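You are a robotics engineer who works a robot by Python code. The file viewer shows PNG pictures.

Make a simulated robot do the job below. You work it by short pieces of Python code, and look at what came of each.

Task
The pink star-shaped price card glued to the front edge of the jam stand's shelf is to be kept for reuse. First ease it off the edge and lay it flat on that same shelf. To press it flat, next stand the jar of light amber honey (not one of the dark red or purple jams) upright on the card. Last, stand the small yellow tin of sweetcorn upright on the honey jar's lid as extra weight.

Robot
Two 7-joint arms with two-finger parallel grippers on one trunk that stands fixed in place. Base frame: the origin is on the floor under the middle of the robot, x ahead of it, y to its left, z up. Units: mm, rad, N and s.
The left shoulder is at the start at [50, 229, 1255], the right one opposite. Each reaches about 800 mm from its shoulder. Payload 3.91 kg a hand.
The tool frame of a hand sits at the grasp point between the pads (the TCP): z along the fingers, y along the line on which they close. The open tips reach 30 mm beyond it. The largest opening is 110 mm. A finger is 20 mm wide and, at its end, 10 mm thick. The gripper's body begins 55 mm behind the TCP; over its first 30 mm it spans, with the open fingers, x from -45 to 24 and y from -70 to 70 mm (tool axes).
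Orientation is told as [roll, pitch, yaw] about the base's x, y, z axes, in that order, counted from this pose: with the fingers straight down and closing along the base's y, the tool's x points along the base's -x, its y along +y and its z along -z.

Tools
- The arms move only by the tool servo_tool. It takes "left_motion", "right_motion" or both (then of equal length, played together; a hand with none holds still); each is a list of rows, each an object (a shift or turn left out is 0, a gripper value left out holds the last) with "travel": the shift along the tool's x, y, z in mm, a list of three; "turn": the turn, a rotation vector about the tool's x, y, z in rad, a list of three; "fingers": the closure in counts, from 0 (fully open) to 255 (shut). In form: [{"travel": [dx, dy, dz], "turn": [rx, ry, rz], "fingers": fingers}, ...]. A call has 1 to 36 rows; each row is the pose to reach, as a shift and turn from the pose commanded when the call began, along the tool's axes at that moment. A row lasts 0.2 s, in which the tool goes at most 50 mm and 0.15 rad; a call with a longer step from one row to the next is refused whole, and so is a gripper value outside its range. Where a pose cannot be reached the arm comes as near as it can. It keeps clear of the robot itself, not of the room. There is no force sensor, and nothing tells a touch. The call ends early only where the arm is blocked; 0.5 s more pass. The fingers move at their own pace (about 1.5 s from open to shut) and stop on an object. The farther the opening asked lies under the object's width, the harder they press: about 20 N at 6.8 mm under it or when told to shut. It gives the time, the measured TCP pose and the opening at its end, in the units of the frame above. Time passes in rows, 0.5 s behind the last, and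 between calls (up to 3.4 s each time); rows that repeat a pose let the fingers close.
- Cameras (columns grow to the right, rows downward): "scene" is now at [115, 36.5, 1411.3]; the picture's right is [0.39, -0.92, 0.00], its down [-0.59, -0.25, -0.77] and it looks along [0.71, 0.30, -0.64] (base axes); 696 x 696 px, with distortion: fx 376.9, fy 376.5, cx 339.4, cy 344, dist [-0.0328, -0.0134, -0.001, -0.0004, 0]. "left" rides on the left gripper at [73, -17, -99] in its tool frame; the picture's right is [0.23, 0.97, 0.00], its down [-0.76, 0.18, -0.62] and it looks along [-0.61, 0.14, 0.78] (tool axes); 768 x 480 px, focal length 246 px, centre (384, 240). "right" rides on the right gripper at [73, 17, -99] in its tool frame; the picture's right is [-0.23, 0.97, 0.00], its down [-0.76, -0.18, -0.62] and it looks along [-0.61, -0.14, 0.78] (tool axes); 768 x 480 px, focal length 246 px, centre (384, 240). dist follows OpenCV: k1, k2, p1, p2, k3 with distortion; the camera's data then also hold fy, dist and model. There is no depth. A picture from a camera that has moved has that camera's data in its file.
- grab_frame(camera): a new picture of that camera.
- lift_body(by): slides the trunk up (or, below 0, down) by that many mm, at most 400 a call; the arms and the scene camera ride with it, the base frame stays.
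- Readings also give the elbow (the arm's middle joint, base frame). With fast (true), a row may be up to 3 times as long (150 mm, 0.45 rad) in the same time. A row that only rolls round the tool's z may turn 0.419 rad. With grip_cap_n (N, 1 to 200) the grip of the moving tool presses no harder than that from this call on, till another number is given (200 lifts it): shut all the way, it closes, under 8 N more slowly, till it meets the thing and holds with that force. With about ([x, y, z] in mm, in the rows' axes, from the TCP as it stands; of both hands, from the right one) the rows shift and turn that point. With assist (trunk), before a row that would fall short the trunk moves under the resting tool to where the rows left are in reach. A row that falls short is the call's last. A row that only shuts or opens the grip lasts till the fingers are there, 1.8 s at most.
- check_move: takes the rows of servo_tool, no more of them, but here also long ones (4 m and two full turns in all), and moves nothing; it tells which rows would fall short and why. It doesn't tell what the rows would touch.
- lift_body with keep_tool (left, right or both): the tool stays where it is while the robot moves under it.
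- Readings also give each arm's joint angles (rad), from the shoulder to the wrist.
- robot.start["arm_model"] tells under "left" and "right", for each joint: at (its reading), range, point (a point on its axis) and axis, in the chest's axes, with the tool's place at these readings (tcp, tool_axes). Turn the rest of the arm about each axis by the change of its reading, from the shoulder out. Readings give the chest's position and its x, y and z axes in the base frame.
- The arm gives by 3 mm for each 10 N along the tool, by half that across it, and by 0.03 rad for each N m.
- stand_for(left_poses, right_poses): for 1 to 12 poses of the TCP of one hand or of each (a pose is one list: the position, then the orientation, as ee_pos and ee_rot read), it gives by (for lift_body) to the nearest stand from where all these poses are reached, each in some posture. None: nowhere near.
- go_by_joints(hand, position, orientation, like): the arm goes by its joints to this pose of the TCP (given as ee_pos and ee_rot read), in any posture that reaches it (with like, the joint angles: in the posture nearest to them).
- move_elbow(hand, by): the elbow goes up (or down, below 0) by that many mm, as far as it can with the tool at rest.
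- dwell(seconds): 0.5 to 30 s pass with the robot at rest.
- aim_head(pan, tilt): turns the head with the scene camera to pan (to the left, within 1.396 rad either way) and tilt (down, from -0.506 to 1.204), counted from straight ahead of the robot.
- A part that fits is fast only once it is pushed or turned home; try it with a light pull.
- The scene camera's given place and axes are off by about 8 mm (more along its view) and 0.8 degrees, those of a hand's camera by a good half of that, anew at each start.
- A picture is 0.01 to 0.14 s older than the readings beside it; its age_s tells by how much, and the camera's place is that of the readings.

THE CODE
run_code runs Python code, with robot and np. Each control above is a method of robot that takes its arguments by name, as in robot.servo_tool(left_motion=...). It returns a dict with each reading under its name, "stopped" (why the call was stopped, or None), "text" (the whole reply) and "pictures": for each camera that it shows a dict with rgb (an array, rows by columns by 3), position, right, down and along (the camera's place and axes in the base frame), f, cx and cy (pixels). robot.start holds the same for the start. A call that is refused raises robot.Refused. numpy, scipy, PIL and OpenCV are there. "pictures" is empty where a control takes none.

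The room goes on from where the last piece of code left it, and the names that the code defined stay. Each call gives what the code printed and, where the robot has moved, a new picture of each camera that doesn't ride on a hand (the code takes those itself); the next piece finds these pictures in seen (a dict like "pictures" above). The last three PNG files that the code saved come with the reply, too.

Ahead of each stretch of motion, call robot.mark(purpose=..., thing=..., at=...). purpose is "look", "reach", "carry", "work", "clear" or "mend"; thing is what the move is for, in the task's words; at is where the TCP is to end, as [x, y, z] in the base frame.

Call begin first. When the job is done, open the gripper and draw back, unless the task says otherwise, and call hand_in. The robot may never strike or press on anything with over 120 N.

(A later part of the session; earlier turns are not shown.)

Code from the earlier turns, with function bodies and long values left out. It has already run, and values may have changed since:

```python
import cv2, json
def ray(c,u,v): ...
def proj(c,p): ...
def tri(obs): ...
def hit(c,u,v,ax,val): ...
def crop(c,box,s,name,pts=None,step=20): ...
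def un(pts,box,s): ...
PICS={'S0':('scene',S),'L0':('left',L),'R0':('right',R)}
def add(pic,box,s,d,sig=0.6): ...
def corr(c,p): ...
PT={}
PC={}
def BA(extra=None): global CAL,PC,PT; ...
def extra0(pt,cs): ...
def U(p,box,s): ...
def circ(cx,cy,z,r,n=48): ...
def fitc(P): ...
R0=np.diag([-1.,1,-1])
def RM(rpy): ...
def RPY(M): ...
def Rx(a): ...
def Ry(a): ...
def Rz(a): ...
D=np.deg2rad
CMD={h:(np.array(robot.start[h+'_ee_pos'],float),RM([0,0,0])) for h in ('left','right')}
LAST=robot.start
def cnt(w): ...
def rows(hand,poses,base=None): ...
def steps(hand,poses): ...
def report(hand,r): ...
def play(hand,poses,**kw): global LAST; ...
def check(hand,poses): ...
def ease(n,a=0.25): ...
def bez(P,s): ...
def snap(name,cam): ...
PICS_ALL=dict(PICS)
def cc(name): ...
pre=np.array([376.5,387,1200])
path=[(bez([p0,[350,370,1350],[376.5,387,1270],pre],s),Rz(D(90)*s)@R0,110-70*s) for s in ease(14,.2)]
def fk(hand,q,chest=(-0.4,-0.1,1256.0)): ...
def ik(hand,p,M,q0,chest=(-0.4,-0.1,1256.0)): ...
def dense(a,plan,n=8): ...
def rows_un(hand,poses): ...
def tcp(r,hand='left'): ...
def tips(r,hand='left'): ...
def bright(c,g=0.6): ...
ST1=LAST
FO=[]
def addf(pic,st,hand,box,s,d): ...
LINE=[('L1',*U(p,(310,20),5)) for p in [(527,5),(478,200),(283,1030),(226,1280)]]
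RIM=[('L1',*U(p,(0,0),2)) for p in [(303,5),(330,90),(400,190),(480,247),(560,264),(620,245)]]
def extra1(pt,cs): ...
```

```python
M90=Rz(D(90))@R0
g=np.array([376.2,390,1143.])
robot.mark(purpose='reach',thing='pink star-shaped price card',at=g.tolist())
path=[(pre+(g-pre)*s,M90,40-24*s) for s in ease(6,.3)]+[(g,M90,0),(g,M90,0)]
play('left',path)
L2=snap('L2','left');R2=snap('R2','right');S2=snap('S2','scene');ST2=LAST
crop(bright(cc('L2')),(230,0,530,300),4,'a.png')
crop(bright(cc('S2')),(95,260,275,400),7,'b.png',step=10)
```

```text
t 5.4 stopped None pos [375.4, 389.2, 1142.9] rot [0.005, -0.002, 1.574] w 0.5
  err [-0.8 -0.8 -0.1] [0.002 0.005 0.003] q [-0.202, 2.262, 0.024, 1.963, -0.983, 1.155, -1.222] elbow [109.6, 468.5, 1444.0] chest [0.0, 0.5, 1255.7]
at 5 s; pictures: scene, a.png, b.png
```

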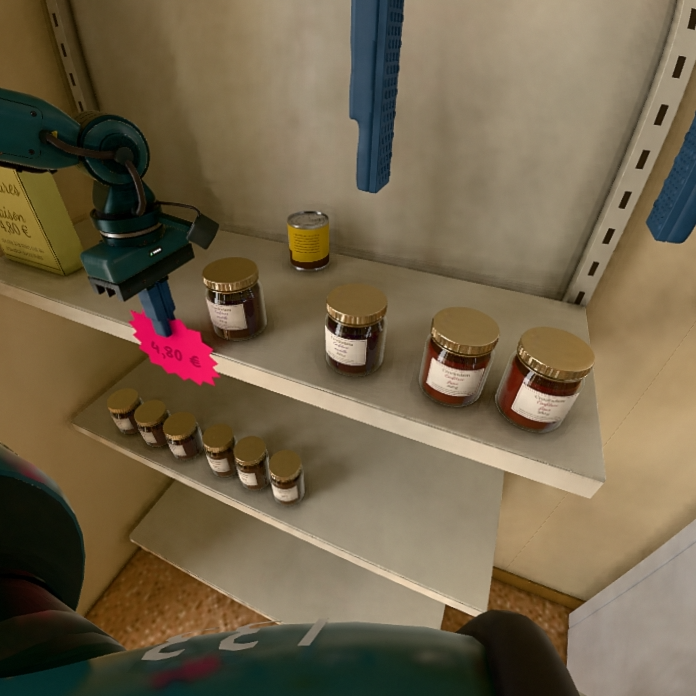

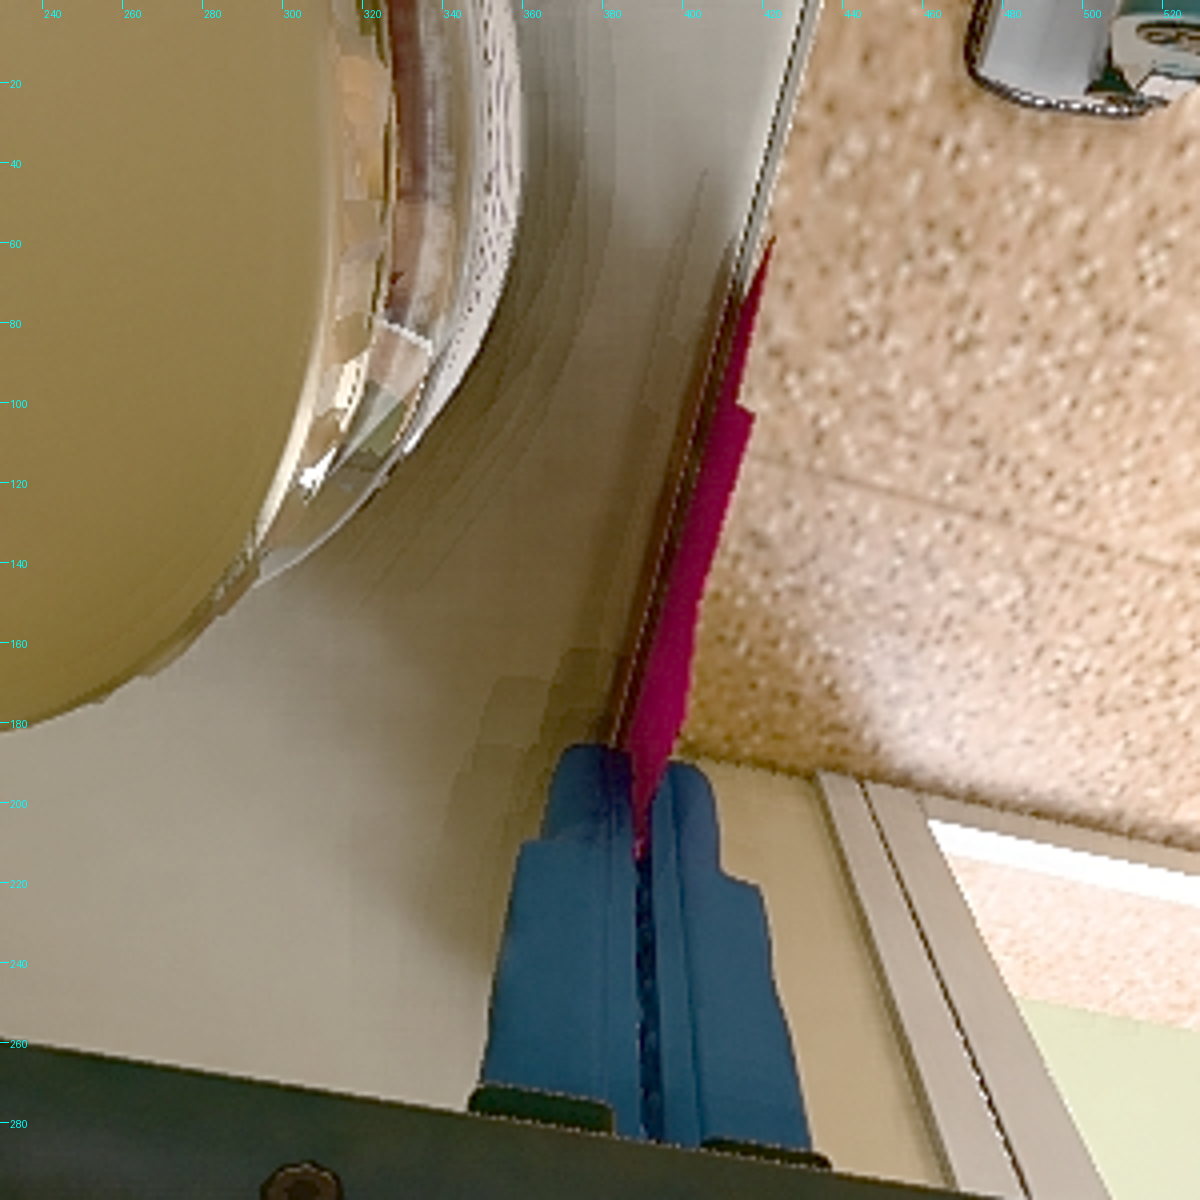

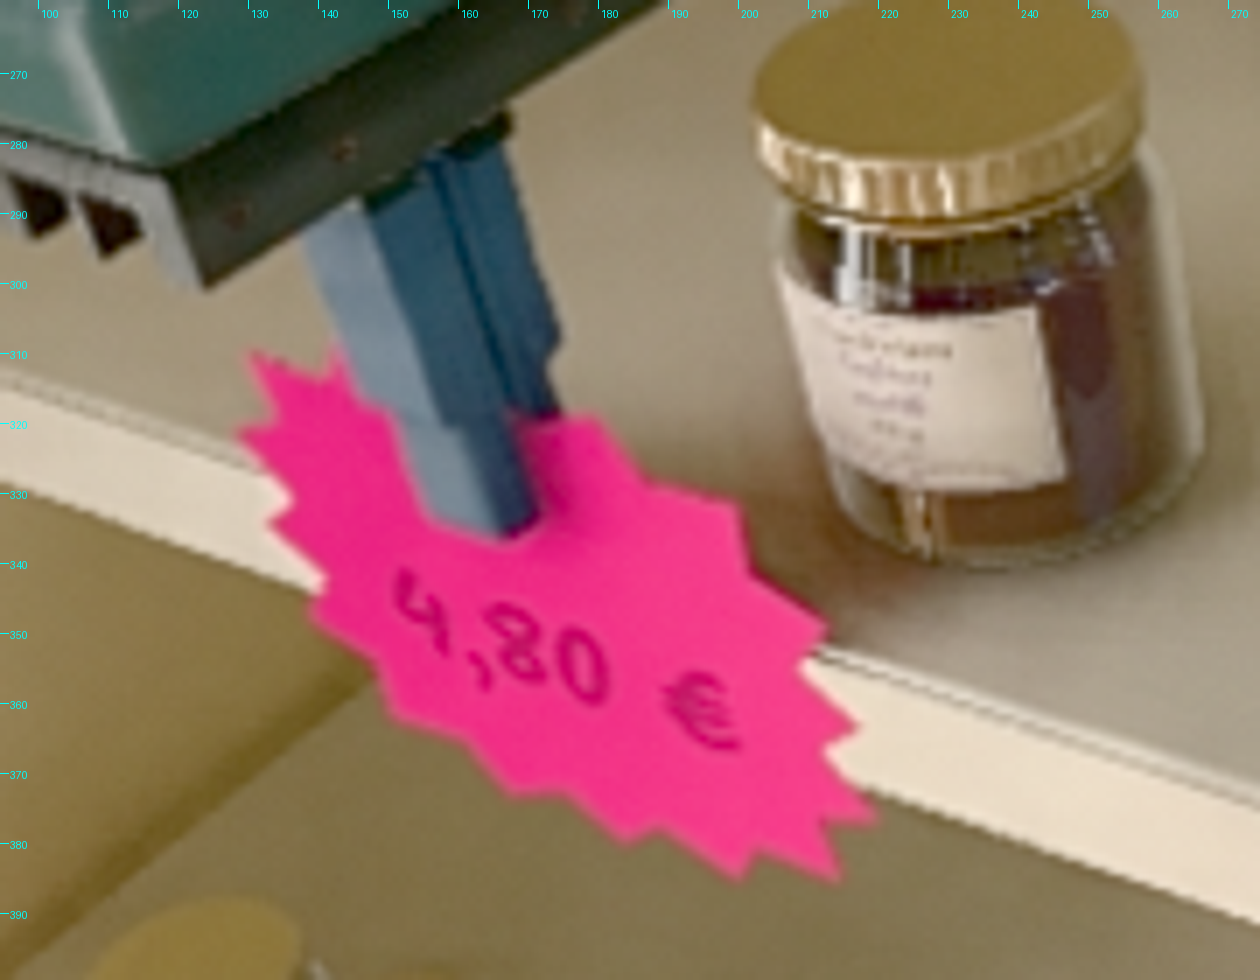

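```python
piv=np.array([377,390,1069.])
def peel(th,out): 
    Q=Ry(-th); return (piv+Q@(g-piv)+[-out,0,0],Q@M90,0)
robot.mark(purpose='work',thing='pink star-shaped price card',at=peel(D(5),1.5)[0].round(1).tolist())
play('left',[peel(D(5)*s,1.5*s) for s in np.arange(1,9)/8])
L3=snap('L3','left');S3=snap('S3','scene')
crop(bright(cc('L3')),(230,0,530,300),4,'a.png')
crop(bright(cc('S3')),(95,260,275,400),7,'b.png',step=10)
```

```text
t 7.5 stopped None pos [367.9, 389.0, 1143.6] rot [-0.089, -0.003, 1.57] w 0.5
  err [-0.4 -1.   1. ] [ 0.003 -0.002 -0.001] q [-0.079, 2.231, -0.063, 2.056, -1.059, 1.079, -1.178] elbow [84.9, 473.7, 1442.7] chest [-0.1, 0.6, 1255.7]
at 7 s; pictures: scene, a.png, b.png
```

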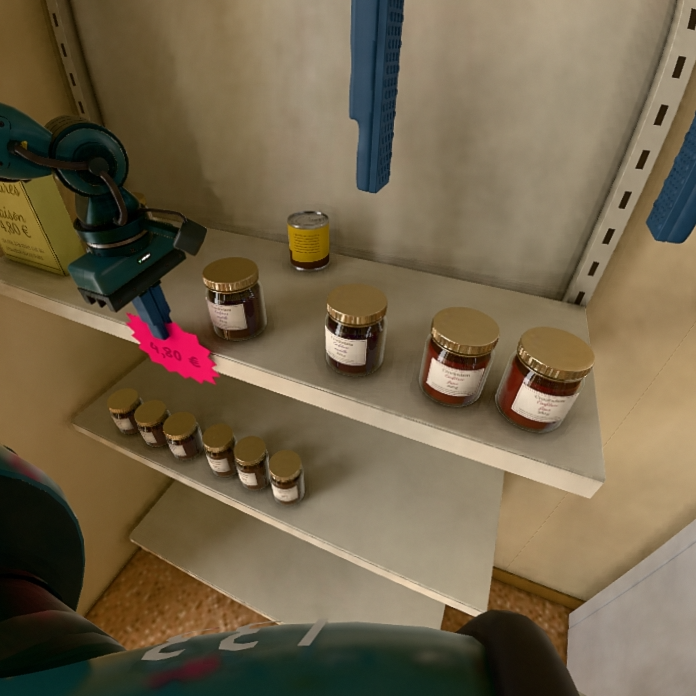

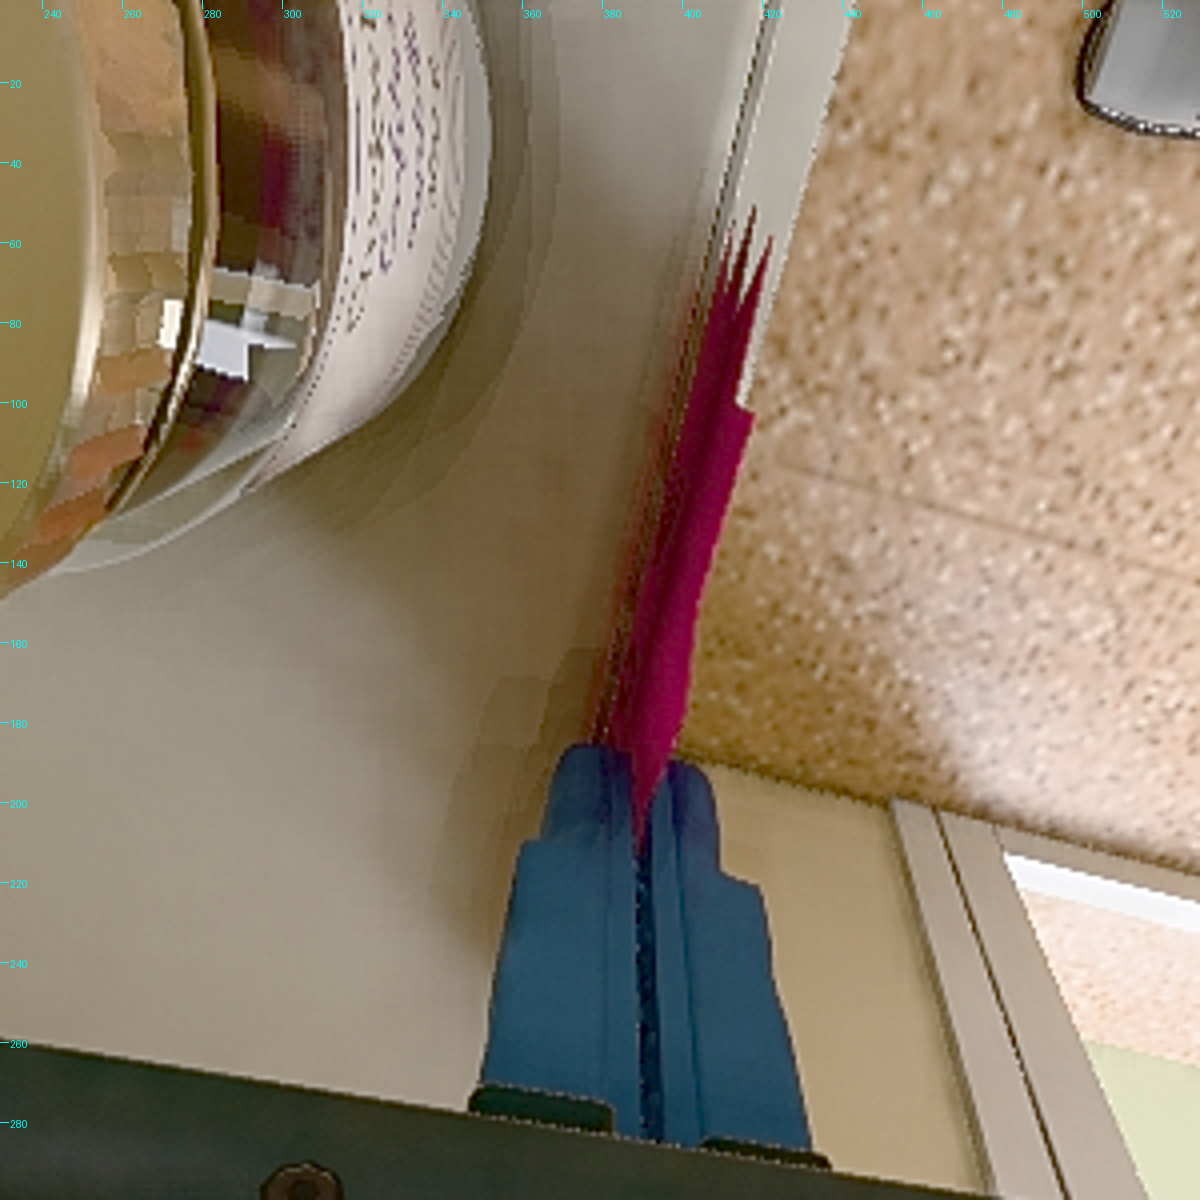

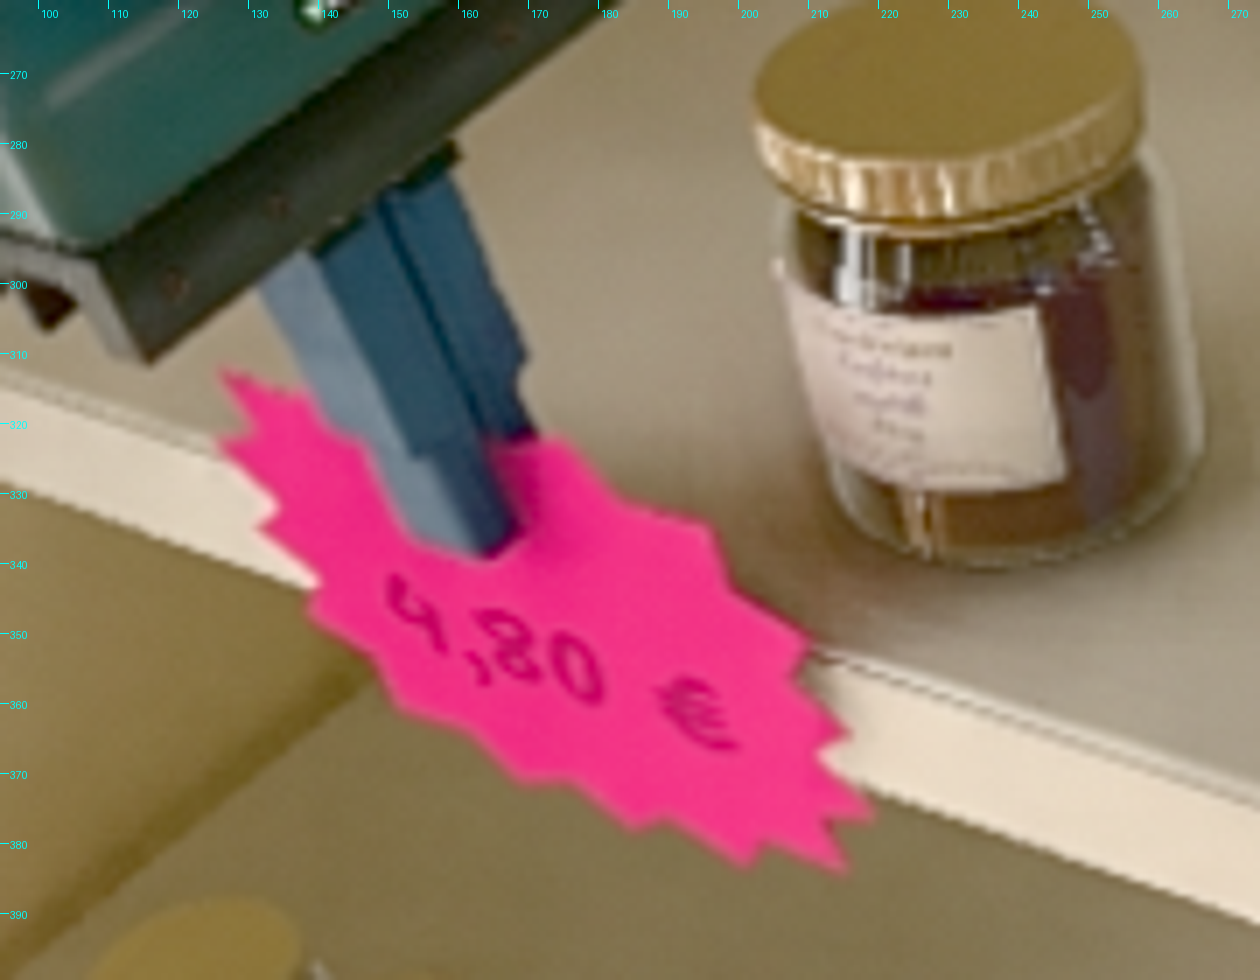

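```python
robot.mark(purpose='work',thing='pink star-shaped price card',at=peel(D(12),20)[0].round(1).tolist())
play('left',[peel(D(5+7*s),1.5+18.5*s**1.6) for s in np.arange(1,8)/7])
L4=snap('L4','left');S4=snap('S4','scene');R4=snap('R4','right');ST4=LAST
CARD0=[PT[f't{i}'].copy() for i in range(16)]
p2,M2=tcp(ST2); CT=[M2.T@(p-p2) for p in CARD0]
for c in CT: c[1]=0
def cardpts(p,M): return [p+M@c for c in CT]
crop(bright(cc('L4')),(230,0,530,300),4,'a.png',cardpts(*tcp(LAST)))
crop(bright(cc('S4')),(75,260,255,400),7,'b.png',cardpts(*tcp(LAST)),step=10)
print(np.round(CT,1))
```

```text
t 9.1 stopped None pos [340.5, 389.0, 1141.4] rot [-0.209, 0.005, 1.568] w 0.5
  err [-0.3 -1.   0.2] [-0.005  0.    -0.003] q [0.175, 2.215, -0.281, 2.22, -1.164, 0.97, -1.133] elbow [37.4, 480.6, 1438.8] chest [-0.3, 0.5, 1255.7]
[[-30.1   0.    1.1]
 [-59.7   0.   14.2]
 [-70.5   0.   34.2]
 [-75.5   0.   60.3]
 [-69.2   0.   78.9]
 [-58.2   0.  104.5]
 [-31.8   0.  117.3]
 [ -1.8   0.  120.1]
 [ 29.2   0.  118.5]
 [ 56.1   0.  107.8]
 [ 71.5   0.   82.8]
 [ 73.3   0.   58.9]
 [ 70.2   0.   37. ]
 [ 56.6   0.   13.2]
 [ 28.9   0.    1.6]
 [ -0.6   0.   -1.4]]
at 9 s; pictures: scene, a.png, b.png
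```

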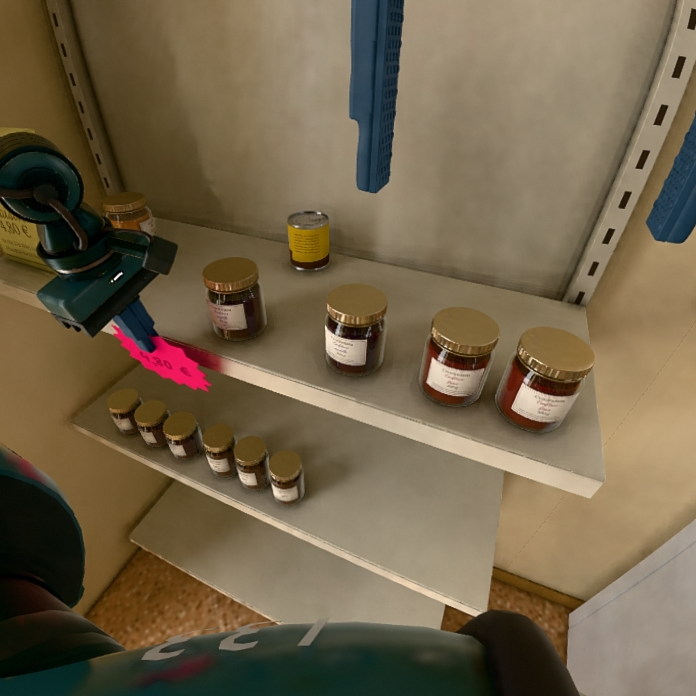

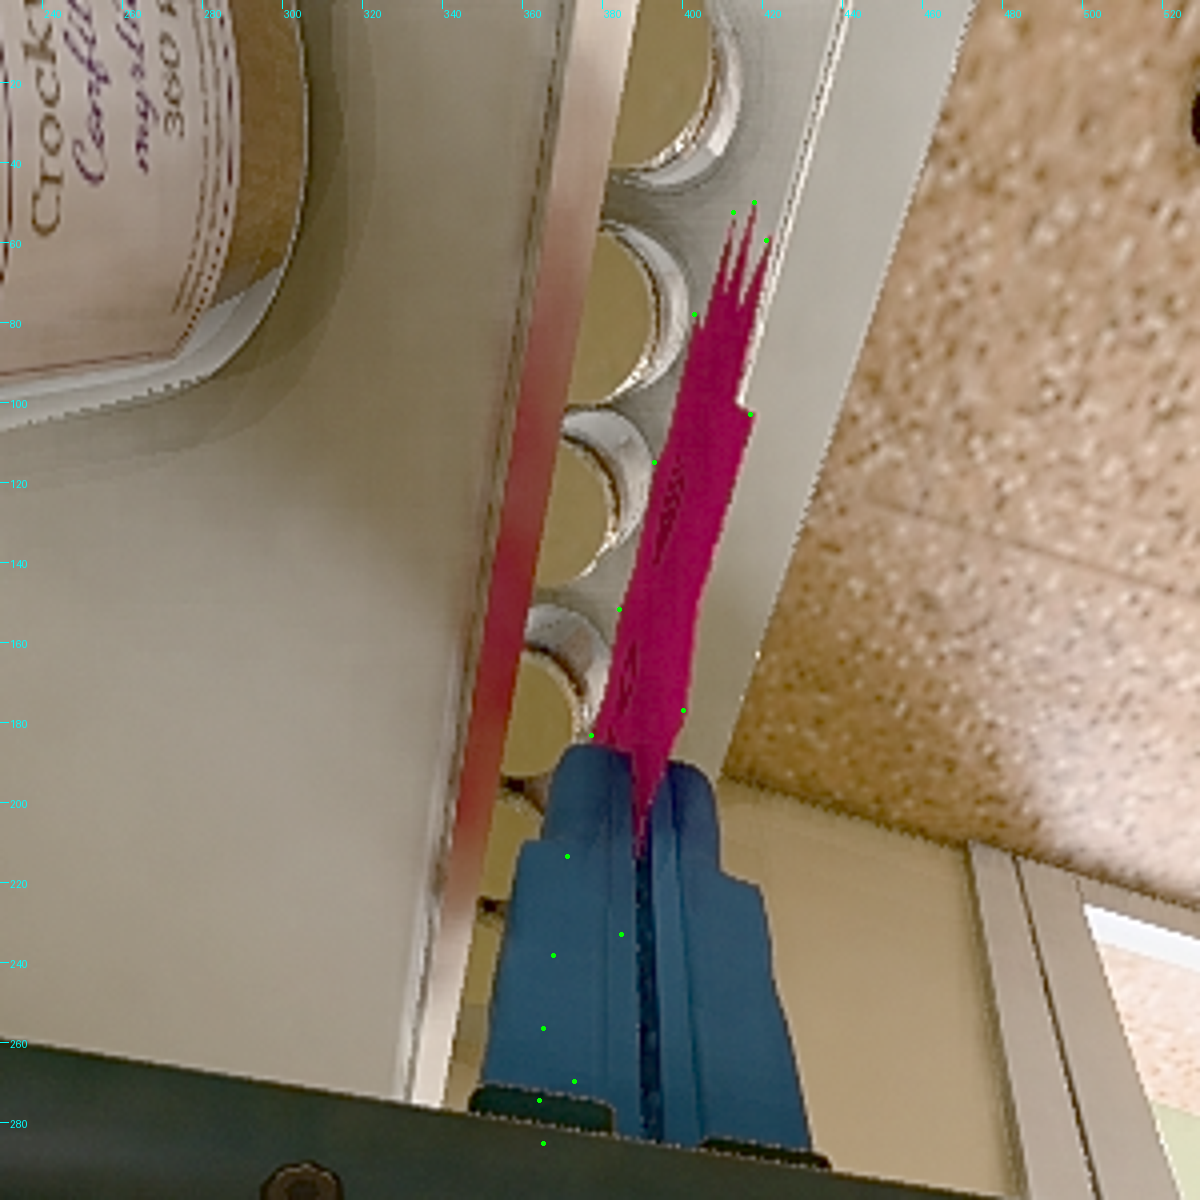

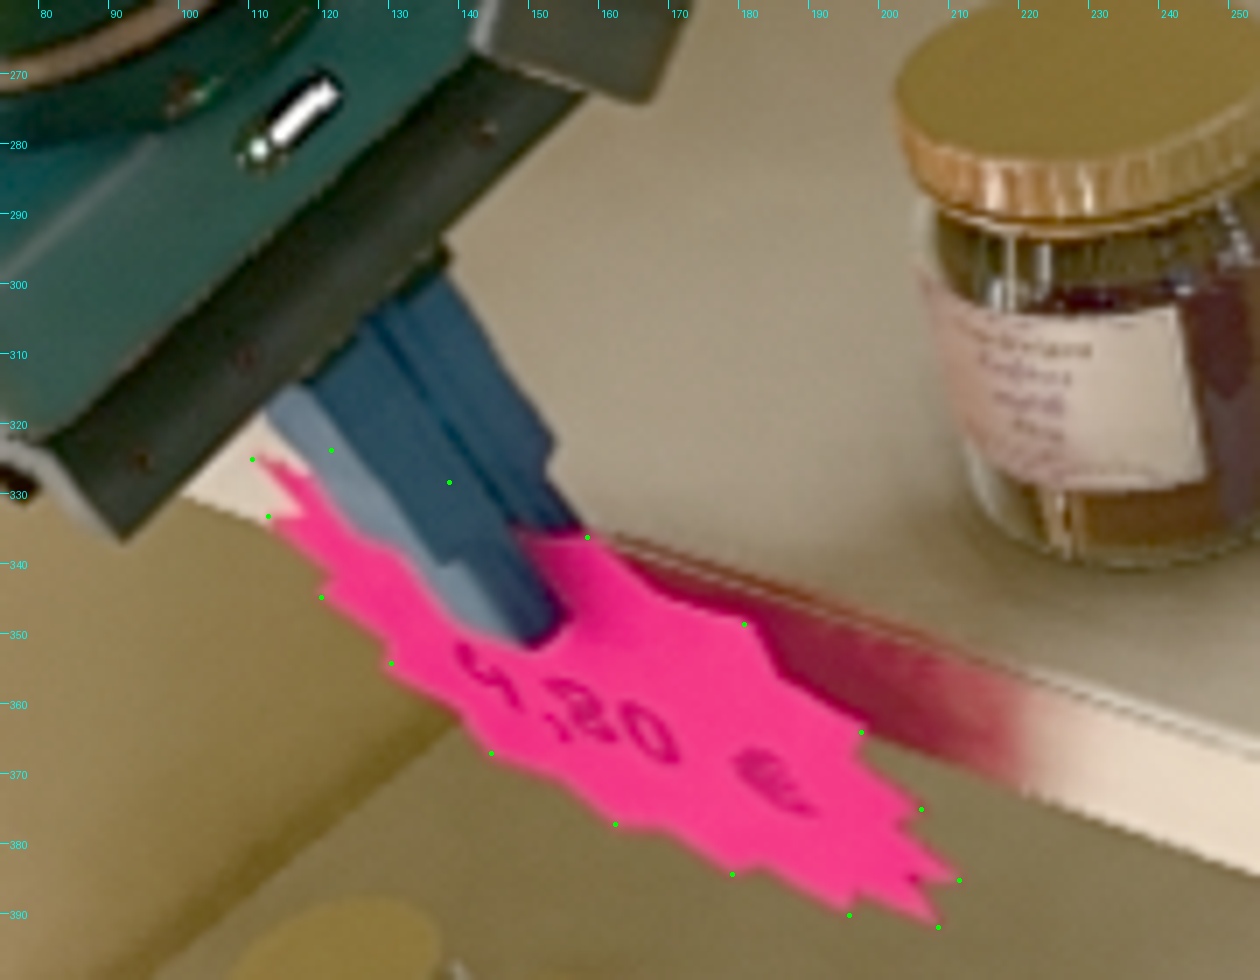

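```python
def edge_tri(obs):
    A=[];b=[]
    for c,pts in obs:
        for u,v in pts:
            o,d=ray(c,u,v);n=np.array([d[2],-d[0]]);n/=np.linalg.norm(n);A.append(n);b.append(n@o[[0,2]])
    A=np.array(A);b=np.array(b);x=np.linalg.lstsq(A,b,rcond=None)[0];return x.round(1),(A@x-b).round(1)
e1=(cc('L1'),un([(535,5),(488,200),(288,1030),(230,1280)],(310,20),5))
e2=(cc('L2'),un([(817,5),(762,200)],(230,0),4))
e4=(cc('L4'),un([(573,5),(545,200),(413,1095)],(230,0),4))
e0=(PC['S0'],un([(0,1038),(400,1171),(760,1293)],(0,110),6))
print(edge_tri([e1,e2,e4]),edge_tri([e1,e2,e4,e0]))
ZS=1098.0
Mp=Ry(D(-40))@Rz(D(270))@R0
far=np.array([535,465,ZS+1.5]); pl=far-Mp@np.array([0,0,120.1]); print(pl)
pa,Ma=CMD['left']
def sm(x): x=np.clip(x,0,1); return x*x*(3-2*x)
def carry(s):
    p=bez([pa,[315,395,1230],[330,450,1285],[445,465,1255],pl],s)
    t=np.clip((s-.14)/(.88-.14),0,1); k=np.interp(t,np.linspace(0,1,201),np.r_[0,ease(200,.15)])
    return (p,Ry(-D(12+28*sm(s/.9)))@Rz(D(90+180*k))@R0,0)
ss=ease(36,.12); path=[carry(s) for s in ss]
q=np.array(LAST['left_joint angles'])
for s,(p,M,_) in zip(ss,path):
    C=np.array(cardpts(p,M)); dsh=np.min(np.hypot(np.maximum(377-C[:,0],0),np.maximum(np.maximum(C[:,2]-ZS,1068-C[:,2]),0)))
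    dj=np.min(np.hypot(C[:,0]-440,C[:,1]-322))-37
    q,e=ik('left',p,M,q)
    print(round(s,2),p.round(),round(dsh),round(dj),q.round(2),round(e,3))
print(steps('left',path)); print(robot.check_move(left_motion=rows_un('left',path))['text'])
```

```text
(array([ 376.2, 1096.6]), array([-0.2, -0.1,  0.5,  0.2, -0.4,  0. ,  0. , -0. , -0. ])) (array([ 376.2, 1097.1]), array([-0.1, -0.1,  0.5,  0.3, -0.3,  0.1, -0.1, -0.2, -0.2, -0.9,  0.5,  0.6]))
[ 457.801  465.    1191.502]
0.0 [ 340.  390. 1143.] 20 41 [ 0.18  2.22 -0.28  2.22 -1.16  0.97 -1.13] 0.0
0.01 [ 339.  390. 1146.] 21 42 [ 0.19  2.22 -0.29  2.22 -1.15  0.98 -1.14] 0.0
0.03 [ 338.  391. 1153.] 22 44 [ 0.22  2.23 -0.29  2.22 -1.14  1.   -1.15] 0.0
0.06 [ 336.  392. 1161.] 21 46 [ 0.25  2.23 -0.29  2.22 -1.12  1.02 -1.17] 0.0
0.09 [ 334.  394. 1171.] 20 47 [ 0.28  2.24 -0.3   2.21 -1.09  1.04 -1.19] 0.0
0.12 [ 332.  396. 1181.] 17 48 [ 0.32  2.25 -0.31  2.2  -1.07  1.06 -1.21] 0.0
0.15 [ 331.  399. 1190.] 16 48 [ 0.35  2.26 -0.31  2.2  -1.06  1.07 -1.22] 0.0
0.18 [ 331.  402. 1199.] 14 45 [ 0.38  2.27 -0.32  2.19 -1.04  1.07 -1.2 ] 0.0
0.22 [ 332.  405. 1207.] 9 39 [ 0.39  2.29 -0.33  2.18 -1.02  1.07 -1.14] 0.0
0.25 [ 333.  408. 1214.] 5 30 [ 0.4   2.32 -0.34  2.17 -0.99  1.05 -1.05] 0.0
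0.28 [ 335.  412. 1221.] 10 20 [ 0.41  2.35 -0.35  2.15 -0.95  1.02 -0.93] 0.0
0.31 [ 337.  415. 1227.] 15 14 [ 0.41  2.38 -0.37  2.14 -0.92  0.99 -0.81] 0.0
0.34 [ 340.  419. 1232.] 22 14 [ 0.4   2.41 -0.38  2.13 -0.89  0.95 -0.69] 0.0
0.37 [ 344.  423. 1237.] 24 21 [ 0.39  2.44 -0.39  2.12 -0.85  0.92 -0.57] 0.0
0.41 [ 348.  427. 1241.] 26 32 [ 0.38  2.47 -0.41  2.11 -0.81  0.88 -0.45] 0.0
0.44 [ 353.  430. 1244.] 28 45 [ 0.37  2.49 -0.42  2.1  -0.77  0.84 -0.34] 0.0
0.47 [ 358.  434. 1247.] 30 60 [ 0.35  2.52 -0.44  2.08 -0.73  0.79 -0.22] 0.0
0.5 [ 364.  437. 1249.] 33 75 [ 0.33  2.54 -0.45  2.07 -0.69  0.75 -0.11] 0.0
0.53 [ 370.  441. 1250.] 33 82 [ 0.3   2.56 -0.46  2.06 -0.64  0.7  -0.  ] 0.0
0.56 [ 376.  444. 1251.] 34 80 [ 0.29  2.57 -0.47  2.05 -0.61  0.67  0.13] 0.0
0.59 [ 383.  447. 1250.] 36 73 [ 0.27  2.57 -0.47  2.04 -0.59  0.63  0.27] 0.0
0.63 [ 390.  449. 1250.] 38 64 [ 0.25  2.57 -0.48  2.03 -0.57  0.59  0.4 ] 0.0
0.66 [ 397.  452. 1248.] 40 55 [ 0.22  2.57 -0.48  2.02 -0.54  0.56  0.53] 0.0
0.69 [ 405.  454. 1246.] 41 45 [ 0.2   2.57 -0.48  2.01 -0.51  0.52  0.66] 0.0
0.72 [ 412.  457. 1243.] 42 35 [ 0.17  2.57 -0.48  2.   -0.48  0.49  0.78] 0.0
0.75 [ 419.  458. 1239.] 42 29 [ 0.14  2.57 -0.48  1.99 -0.44  0.45  0.9 ] 0.0
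0.78 [ 426.  460. 1235.] 42 28 [ 0.11  2.57 -0.48  1.98 -0.4   0.42  1.02] 0.0
0.82 [ 432.  461. 1230.] 39 32 [ 0.07  2.57 -0.48  1.97 -0.36  0.39  1.09] 0.0
0.85 [ 438.  463. 1225.] 34 36 [ 0.04  2.56 -0.47  1.96 -0.33  0.36  1.13] 0.0
0.88 [ 444.  464. 1219.] 29 39 [ 0.01  2.55 -0.46  1.95 -0.32  0.34  1.15] 0.0
0.91 [ 449.  464. 1212.] 22 41 [-0.01  2.54 -0.45  1.94 -0.32  0.32  1.15] 0.0
0.94 [ 453.  465. 1206.] 16 43 [-0.04  2.53 -0.45  1.94 -0.32  0.31  1.15] 0.0
0.97 [ 456.  465. 1200.] 10 45 [-0.06  2.52 -0.44  1.93 -0.33  0.29  1.15] 0.0
0.99 [ 457.  465. 1195.] 5 45 [-0.07  2.52 -0.44  1.93 -0.33  0.28  1.14] 0.0
1.0 [ 458.  465. 1192.] 2 46 [-0.08  2.51 -0.44  1.93 -0.33  0.27  1.14] 0.0
1.0 [ 458.  465. 1192.] 1 46 [-0.08  2.51 -0.44  1.93 -0.33  0.27  1.14] 0.0
(np.float64(10.397965118273394), 0.159733680757089)
every row is in reach
at 9 s; pictures: scene
```

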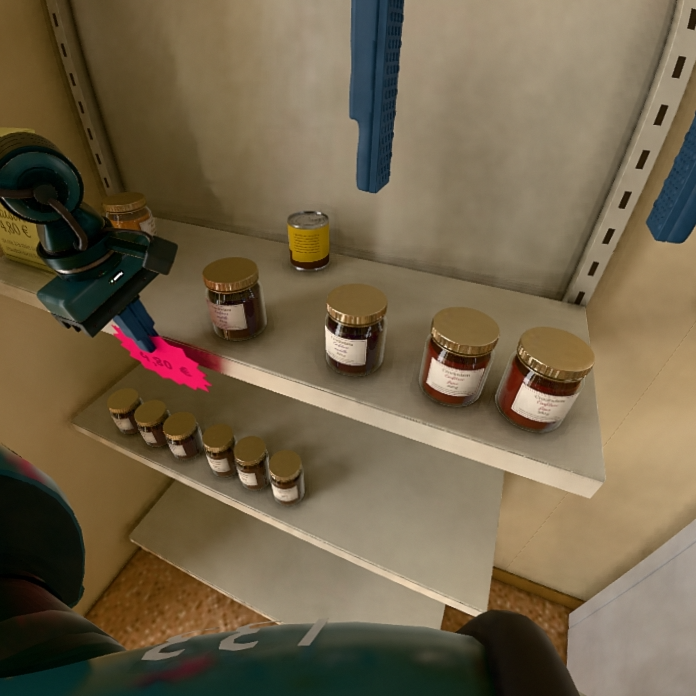

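```python
ZS=1097.5
far=np.array([535,468,ZS+1.0]); pl=far-Mp@np.array([0,0,120.1])
N=32
sp=np.interp(np.arange(1,N+1),[0,1,2,6,12,20,26,29,31,32],[0,.015,.05,.24,.47,.72,.90,.965,.994,1])
kr=np.r_[0,0,ease(26,.14),1,1,1,1]
path=[(bez([pa,[300,410,1250],[330,465,1290],[445,470,1255],pl],s),Ry(-D(12+28*sm(s/.92)))@Rz(D(90+180*k))@R0,0) for s,k in zip(sp,kr)]
out=[]
for s,(p,M,_) in zip(sp,path):
    C=np.array(cardpts(p,M)); dsh=np.min(np.hypot(np.maximum(377-C[:,0],0),np.maximum(np.maximum(C[:,2]-ZS,1068-C[:,2]),0)))
    out.append((round(dsh),round(np.min(np.hypot(C[:,0]-440,C[:,1]-322))-37)))
print(out);print(steps('left',path)); print(robot.check_move(left_motion=rows_un('left',path))['text'])
print([np.round(r['turn'],2).tolist() for r in rows('left',path)[-8:]])
```

```text
[(21, 43), (23, 48), (21, 52), (20, 51), (16, 46), (16, 37), (22, 30), (27, 26), (34, 27), (36, 33), (37, 44), (39, 56), (40, 69), (41, 82), (39, 95), (39, 95), (38, 90), (38, 81), (38, 73), (37, 63), (37, 53), (36, 45), (35, 40), (32, 39), (29, 41), (25, 43), (20, 45), (15, 47), (10, 47), (6, 48), (3, 48), (1, 48)]
(np.float64(19.056666740329373), 0.14377046961973597)
every row is in reach
[[0.06, 0.71, -2.89], [0.03, 0.74, -2.98], [0.01, 0.76, -3.03], [0.0, 0.76, -3.05], [0.0, 0.76, -3.05], [0.0, 0.76, -3.05], [0.0, 0.76, -3.05], [0.0, 0.76, -3.05]]
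at 9 s; pictures: scene
```

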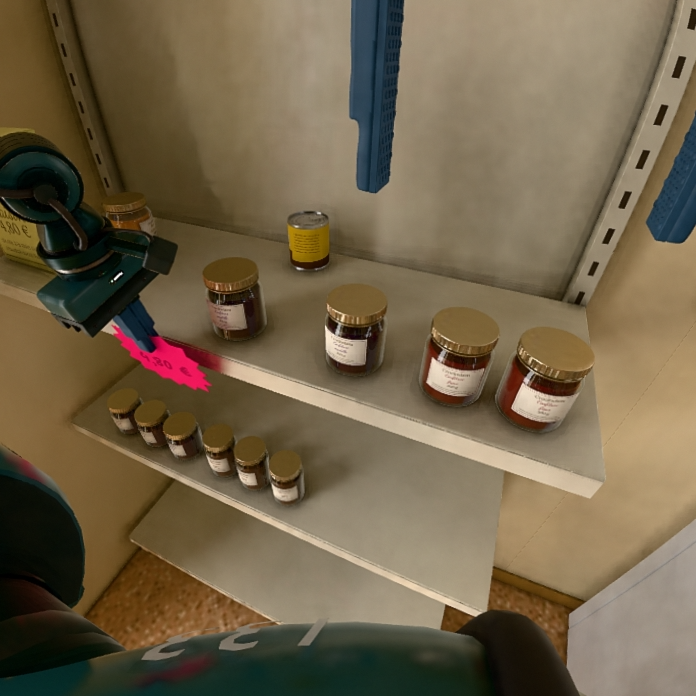

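```python
def play(hand,poses,**kw):
    global LAST
    r=robot.servo_tool(**{hand+'_motion':rows_un(hand,poses)},**kw)
    CMD[hand]=(np.array(poses[-1][0],float),poses[-1][1]); LAST=r
    report(hand,r)
    if r['stopped']: print(r['text'])
    return r
robot.mark(purpose='carry',thing='pink star-shaped price card',at=pl.round(1).tolist())
play('left',path)
L5=snap('L5','left');S5=snap('S5','scene');R5=snap('R5','right');ST5=LAST
crop(bright(cc('L5')),(0,0,768,480),2,'a.png',cardpts(*tcp(LAST)),step=50)
crop(bright(cc('S5')),(60,170,280,360),6,'b.png',cardpts(*tcp(LAST)),step=10)
crop(bright(cc('R5')),(568,80,768,260),6,'c.png',cardpts(*tcp(LAST)),step=10)
```

```text
t 16.0 stopped None pos [457.2, 466.5, 1191.7] rot [0.702, 0.0, -1.57] w 0.5
  err [-0.6 -1.5  1.2] [ 0.    -0.004  0.001] q [-0.003, 2.388, -0.389, 1.932, -0.787, 0.34, 1.524] elbow [68.5, 446.7, 1478.0] chest [0.4, -0.6, 1254.7]
at 16 s; pictures: scene, a.png, b.png, c.png
```

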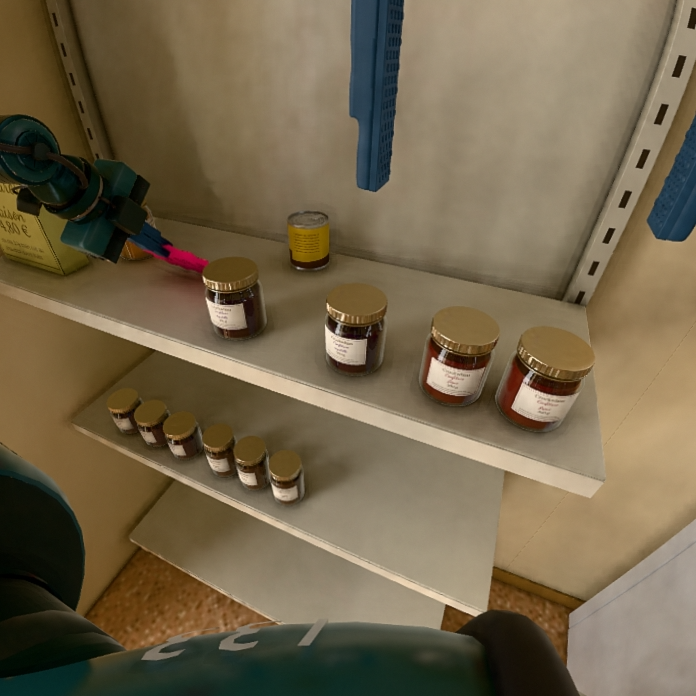

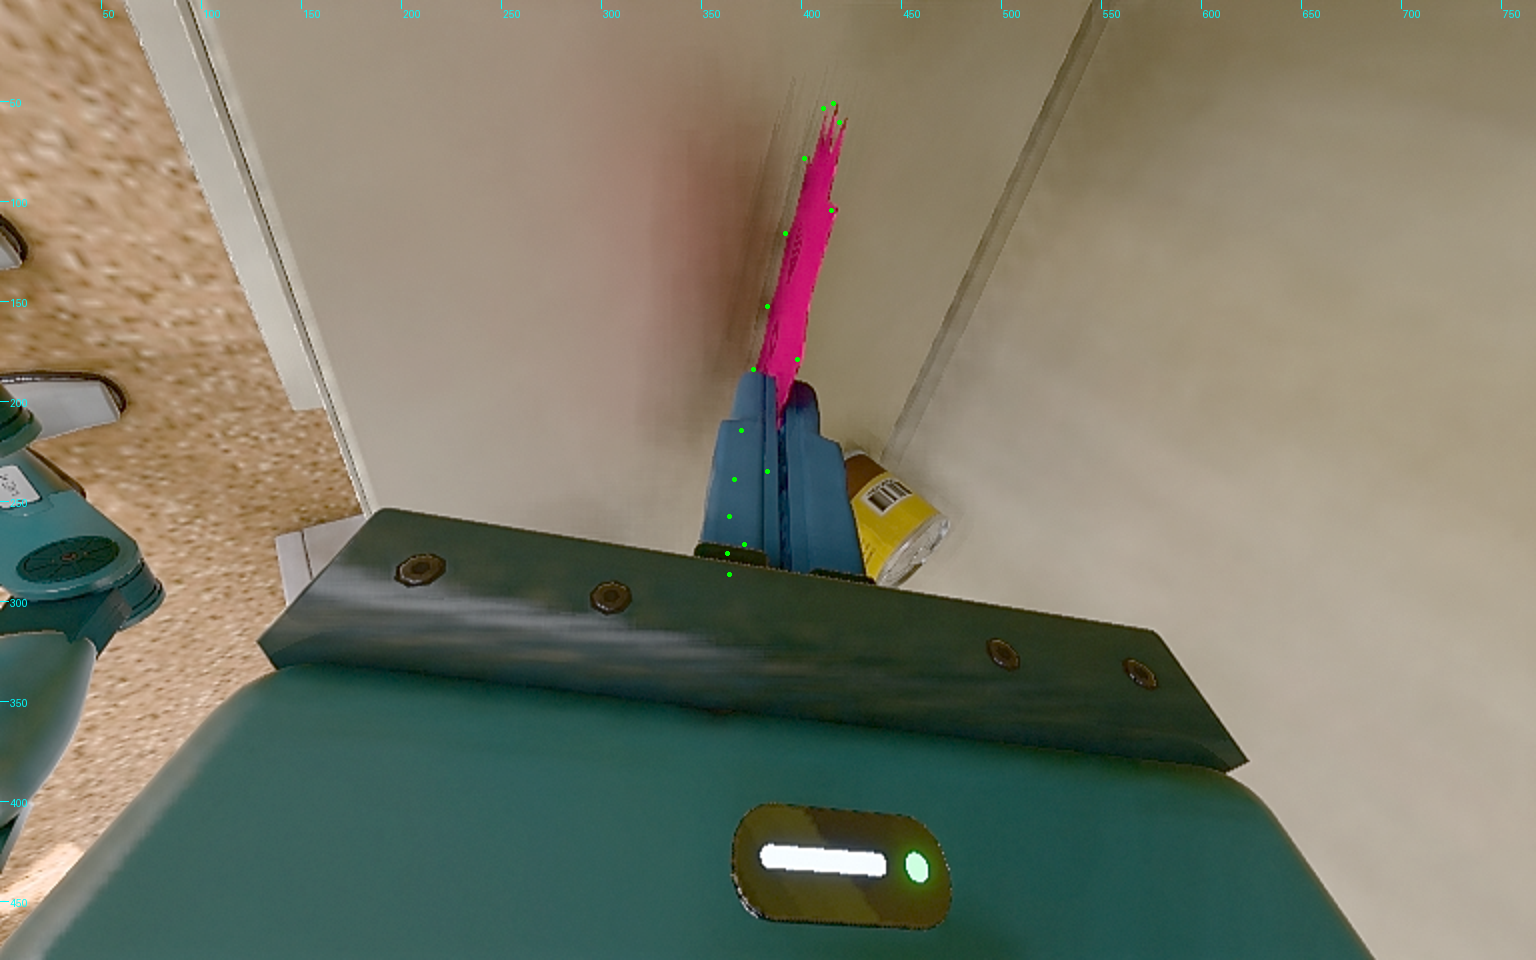

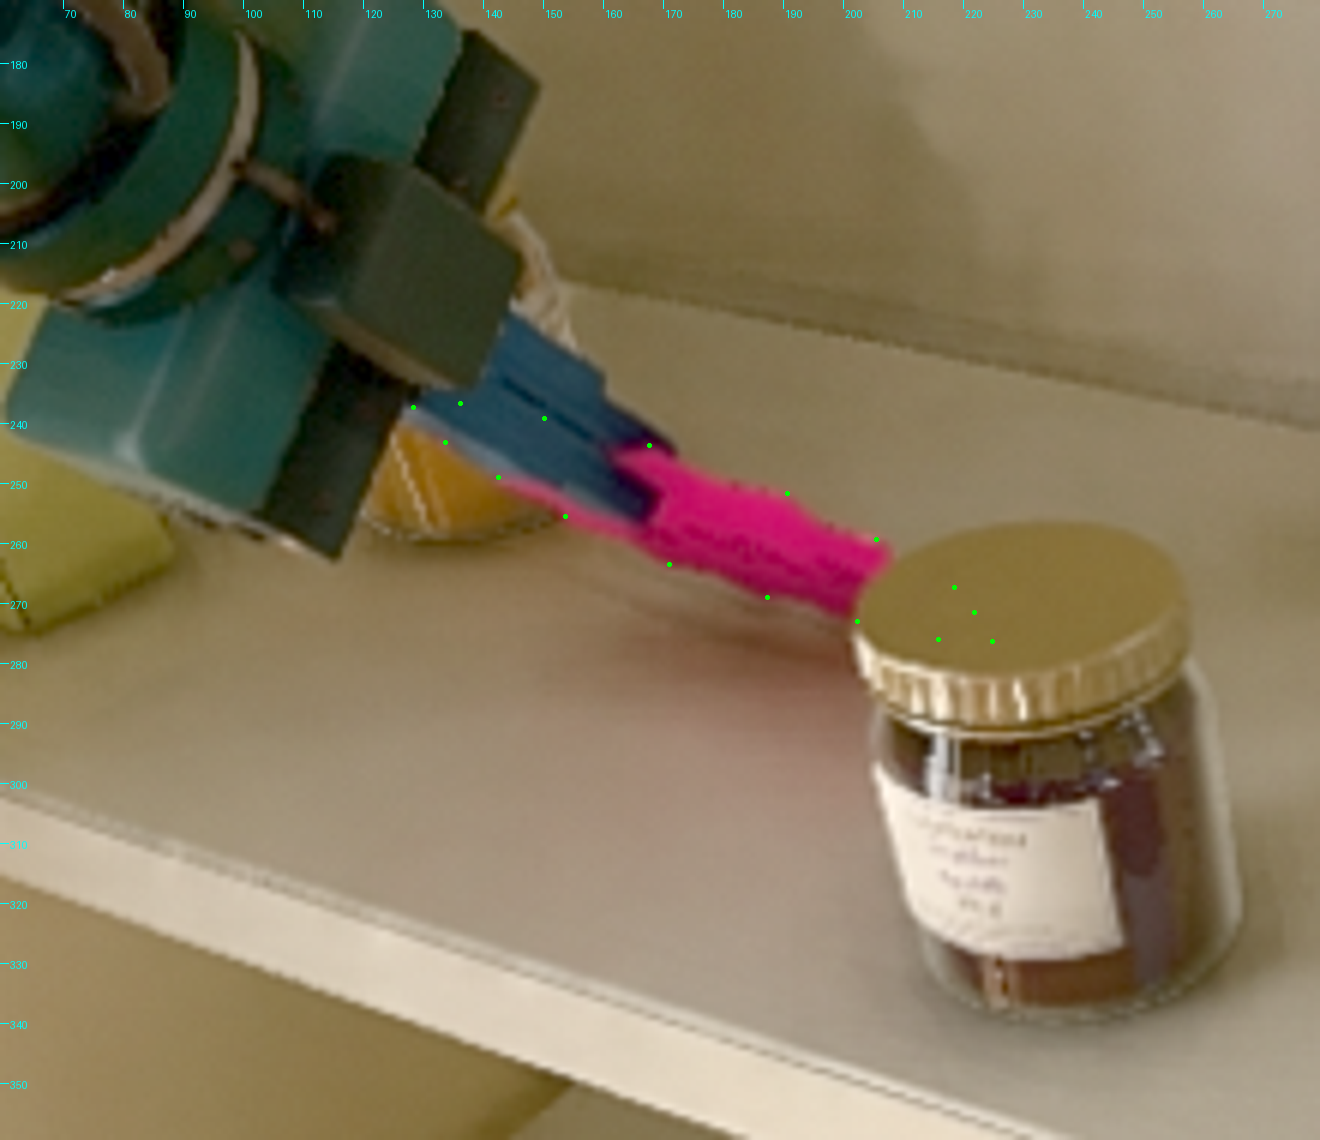

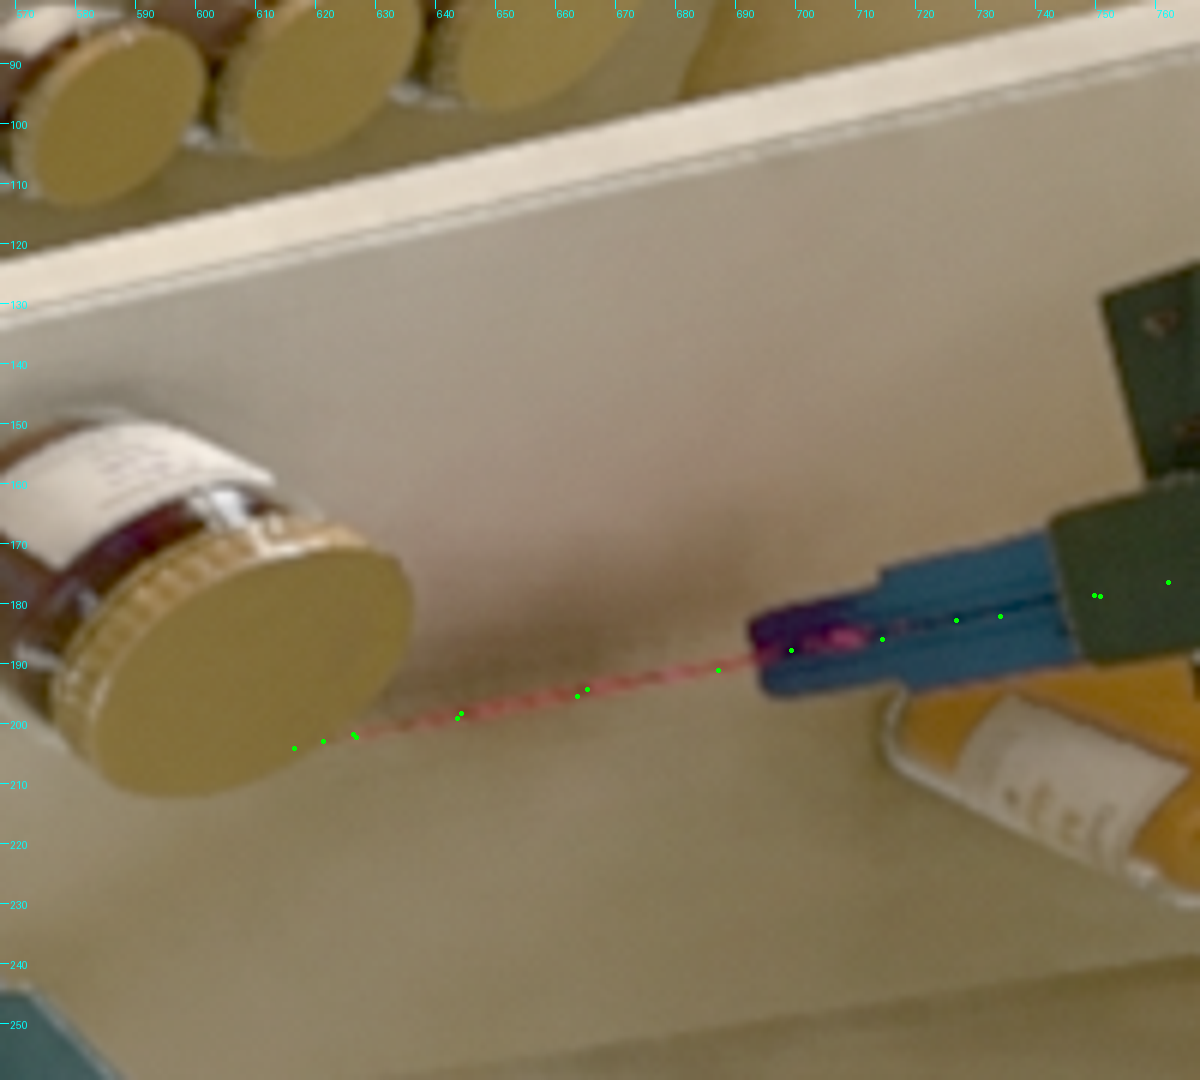

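```python
def pink(c):
    h=cv2.cvtColor(c['rgb'],cv2.COLOR_RGB2HSV).astype(int);return ((h[...,0]>158)&(h[...,0]<176)&(h[...,1]>170))
for v in (70,90,110,130,150,170,180):
    print(v,[(np.flatnonzero(pink(c)[v,365:440])[[0,-1]]+365).tolist() for c in (L4,L5)])
crop(bright(cc('L5')),(50,0,210,270),4,'a.png')
crop(bright(cc('L5')),(340,20,560,310),4,'b.png')
```

```text
70 [[410, 419], [410, 420]]
90 [[402, 415], [402, 415]]
110 [[397, 415], [397, 416]]
130 [[392, 410], [392, 410]]
150 [[387, 404], [387, 404]]
170 [[383, 401], [382, 401]]
180 [[380, 399], [379, 400]]
at 16 s; pictures: a.png, b.png
```

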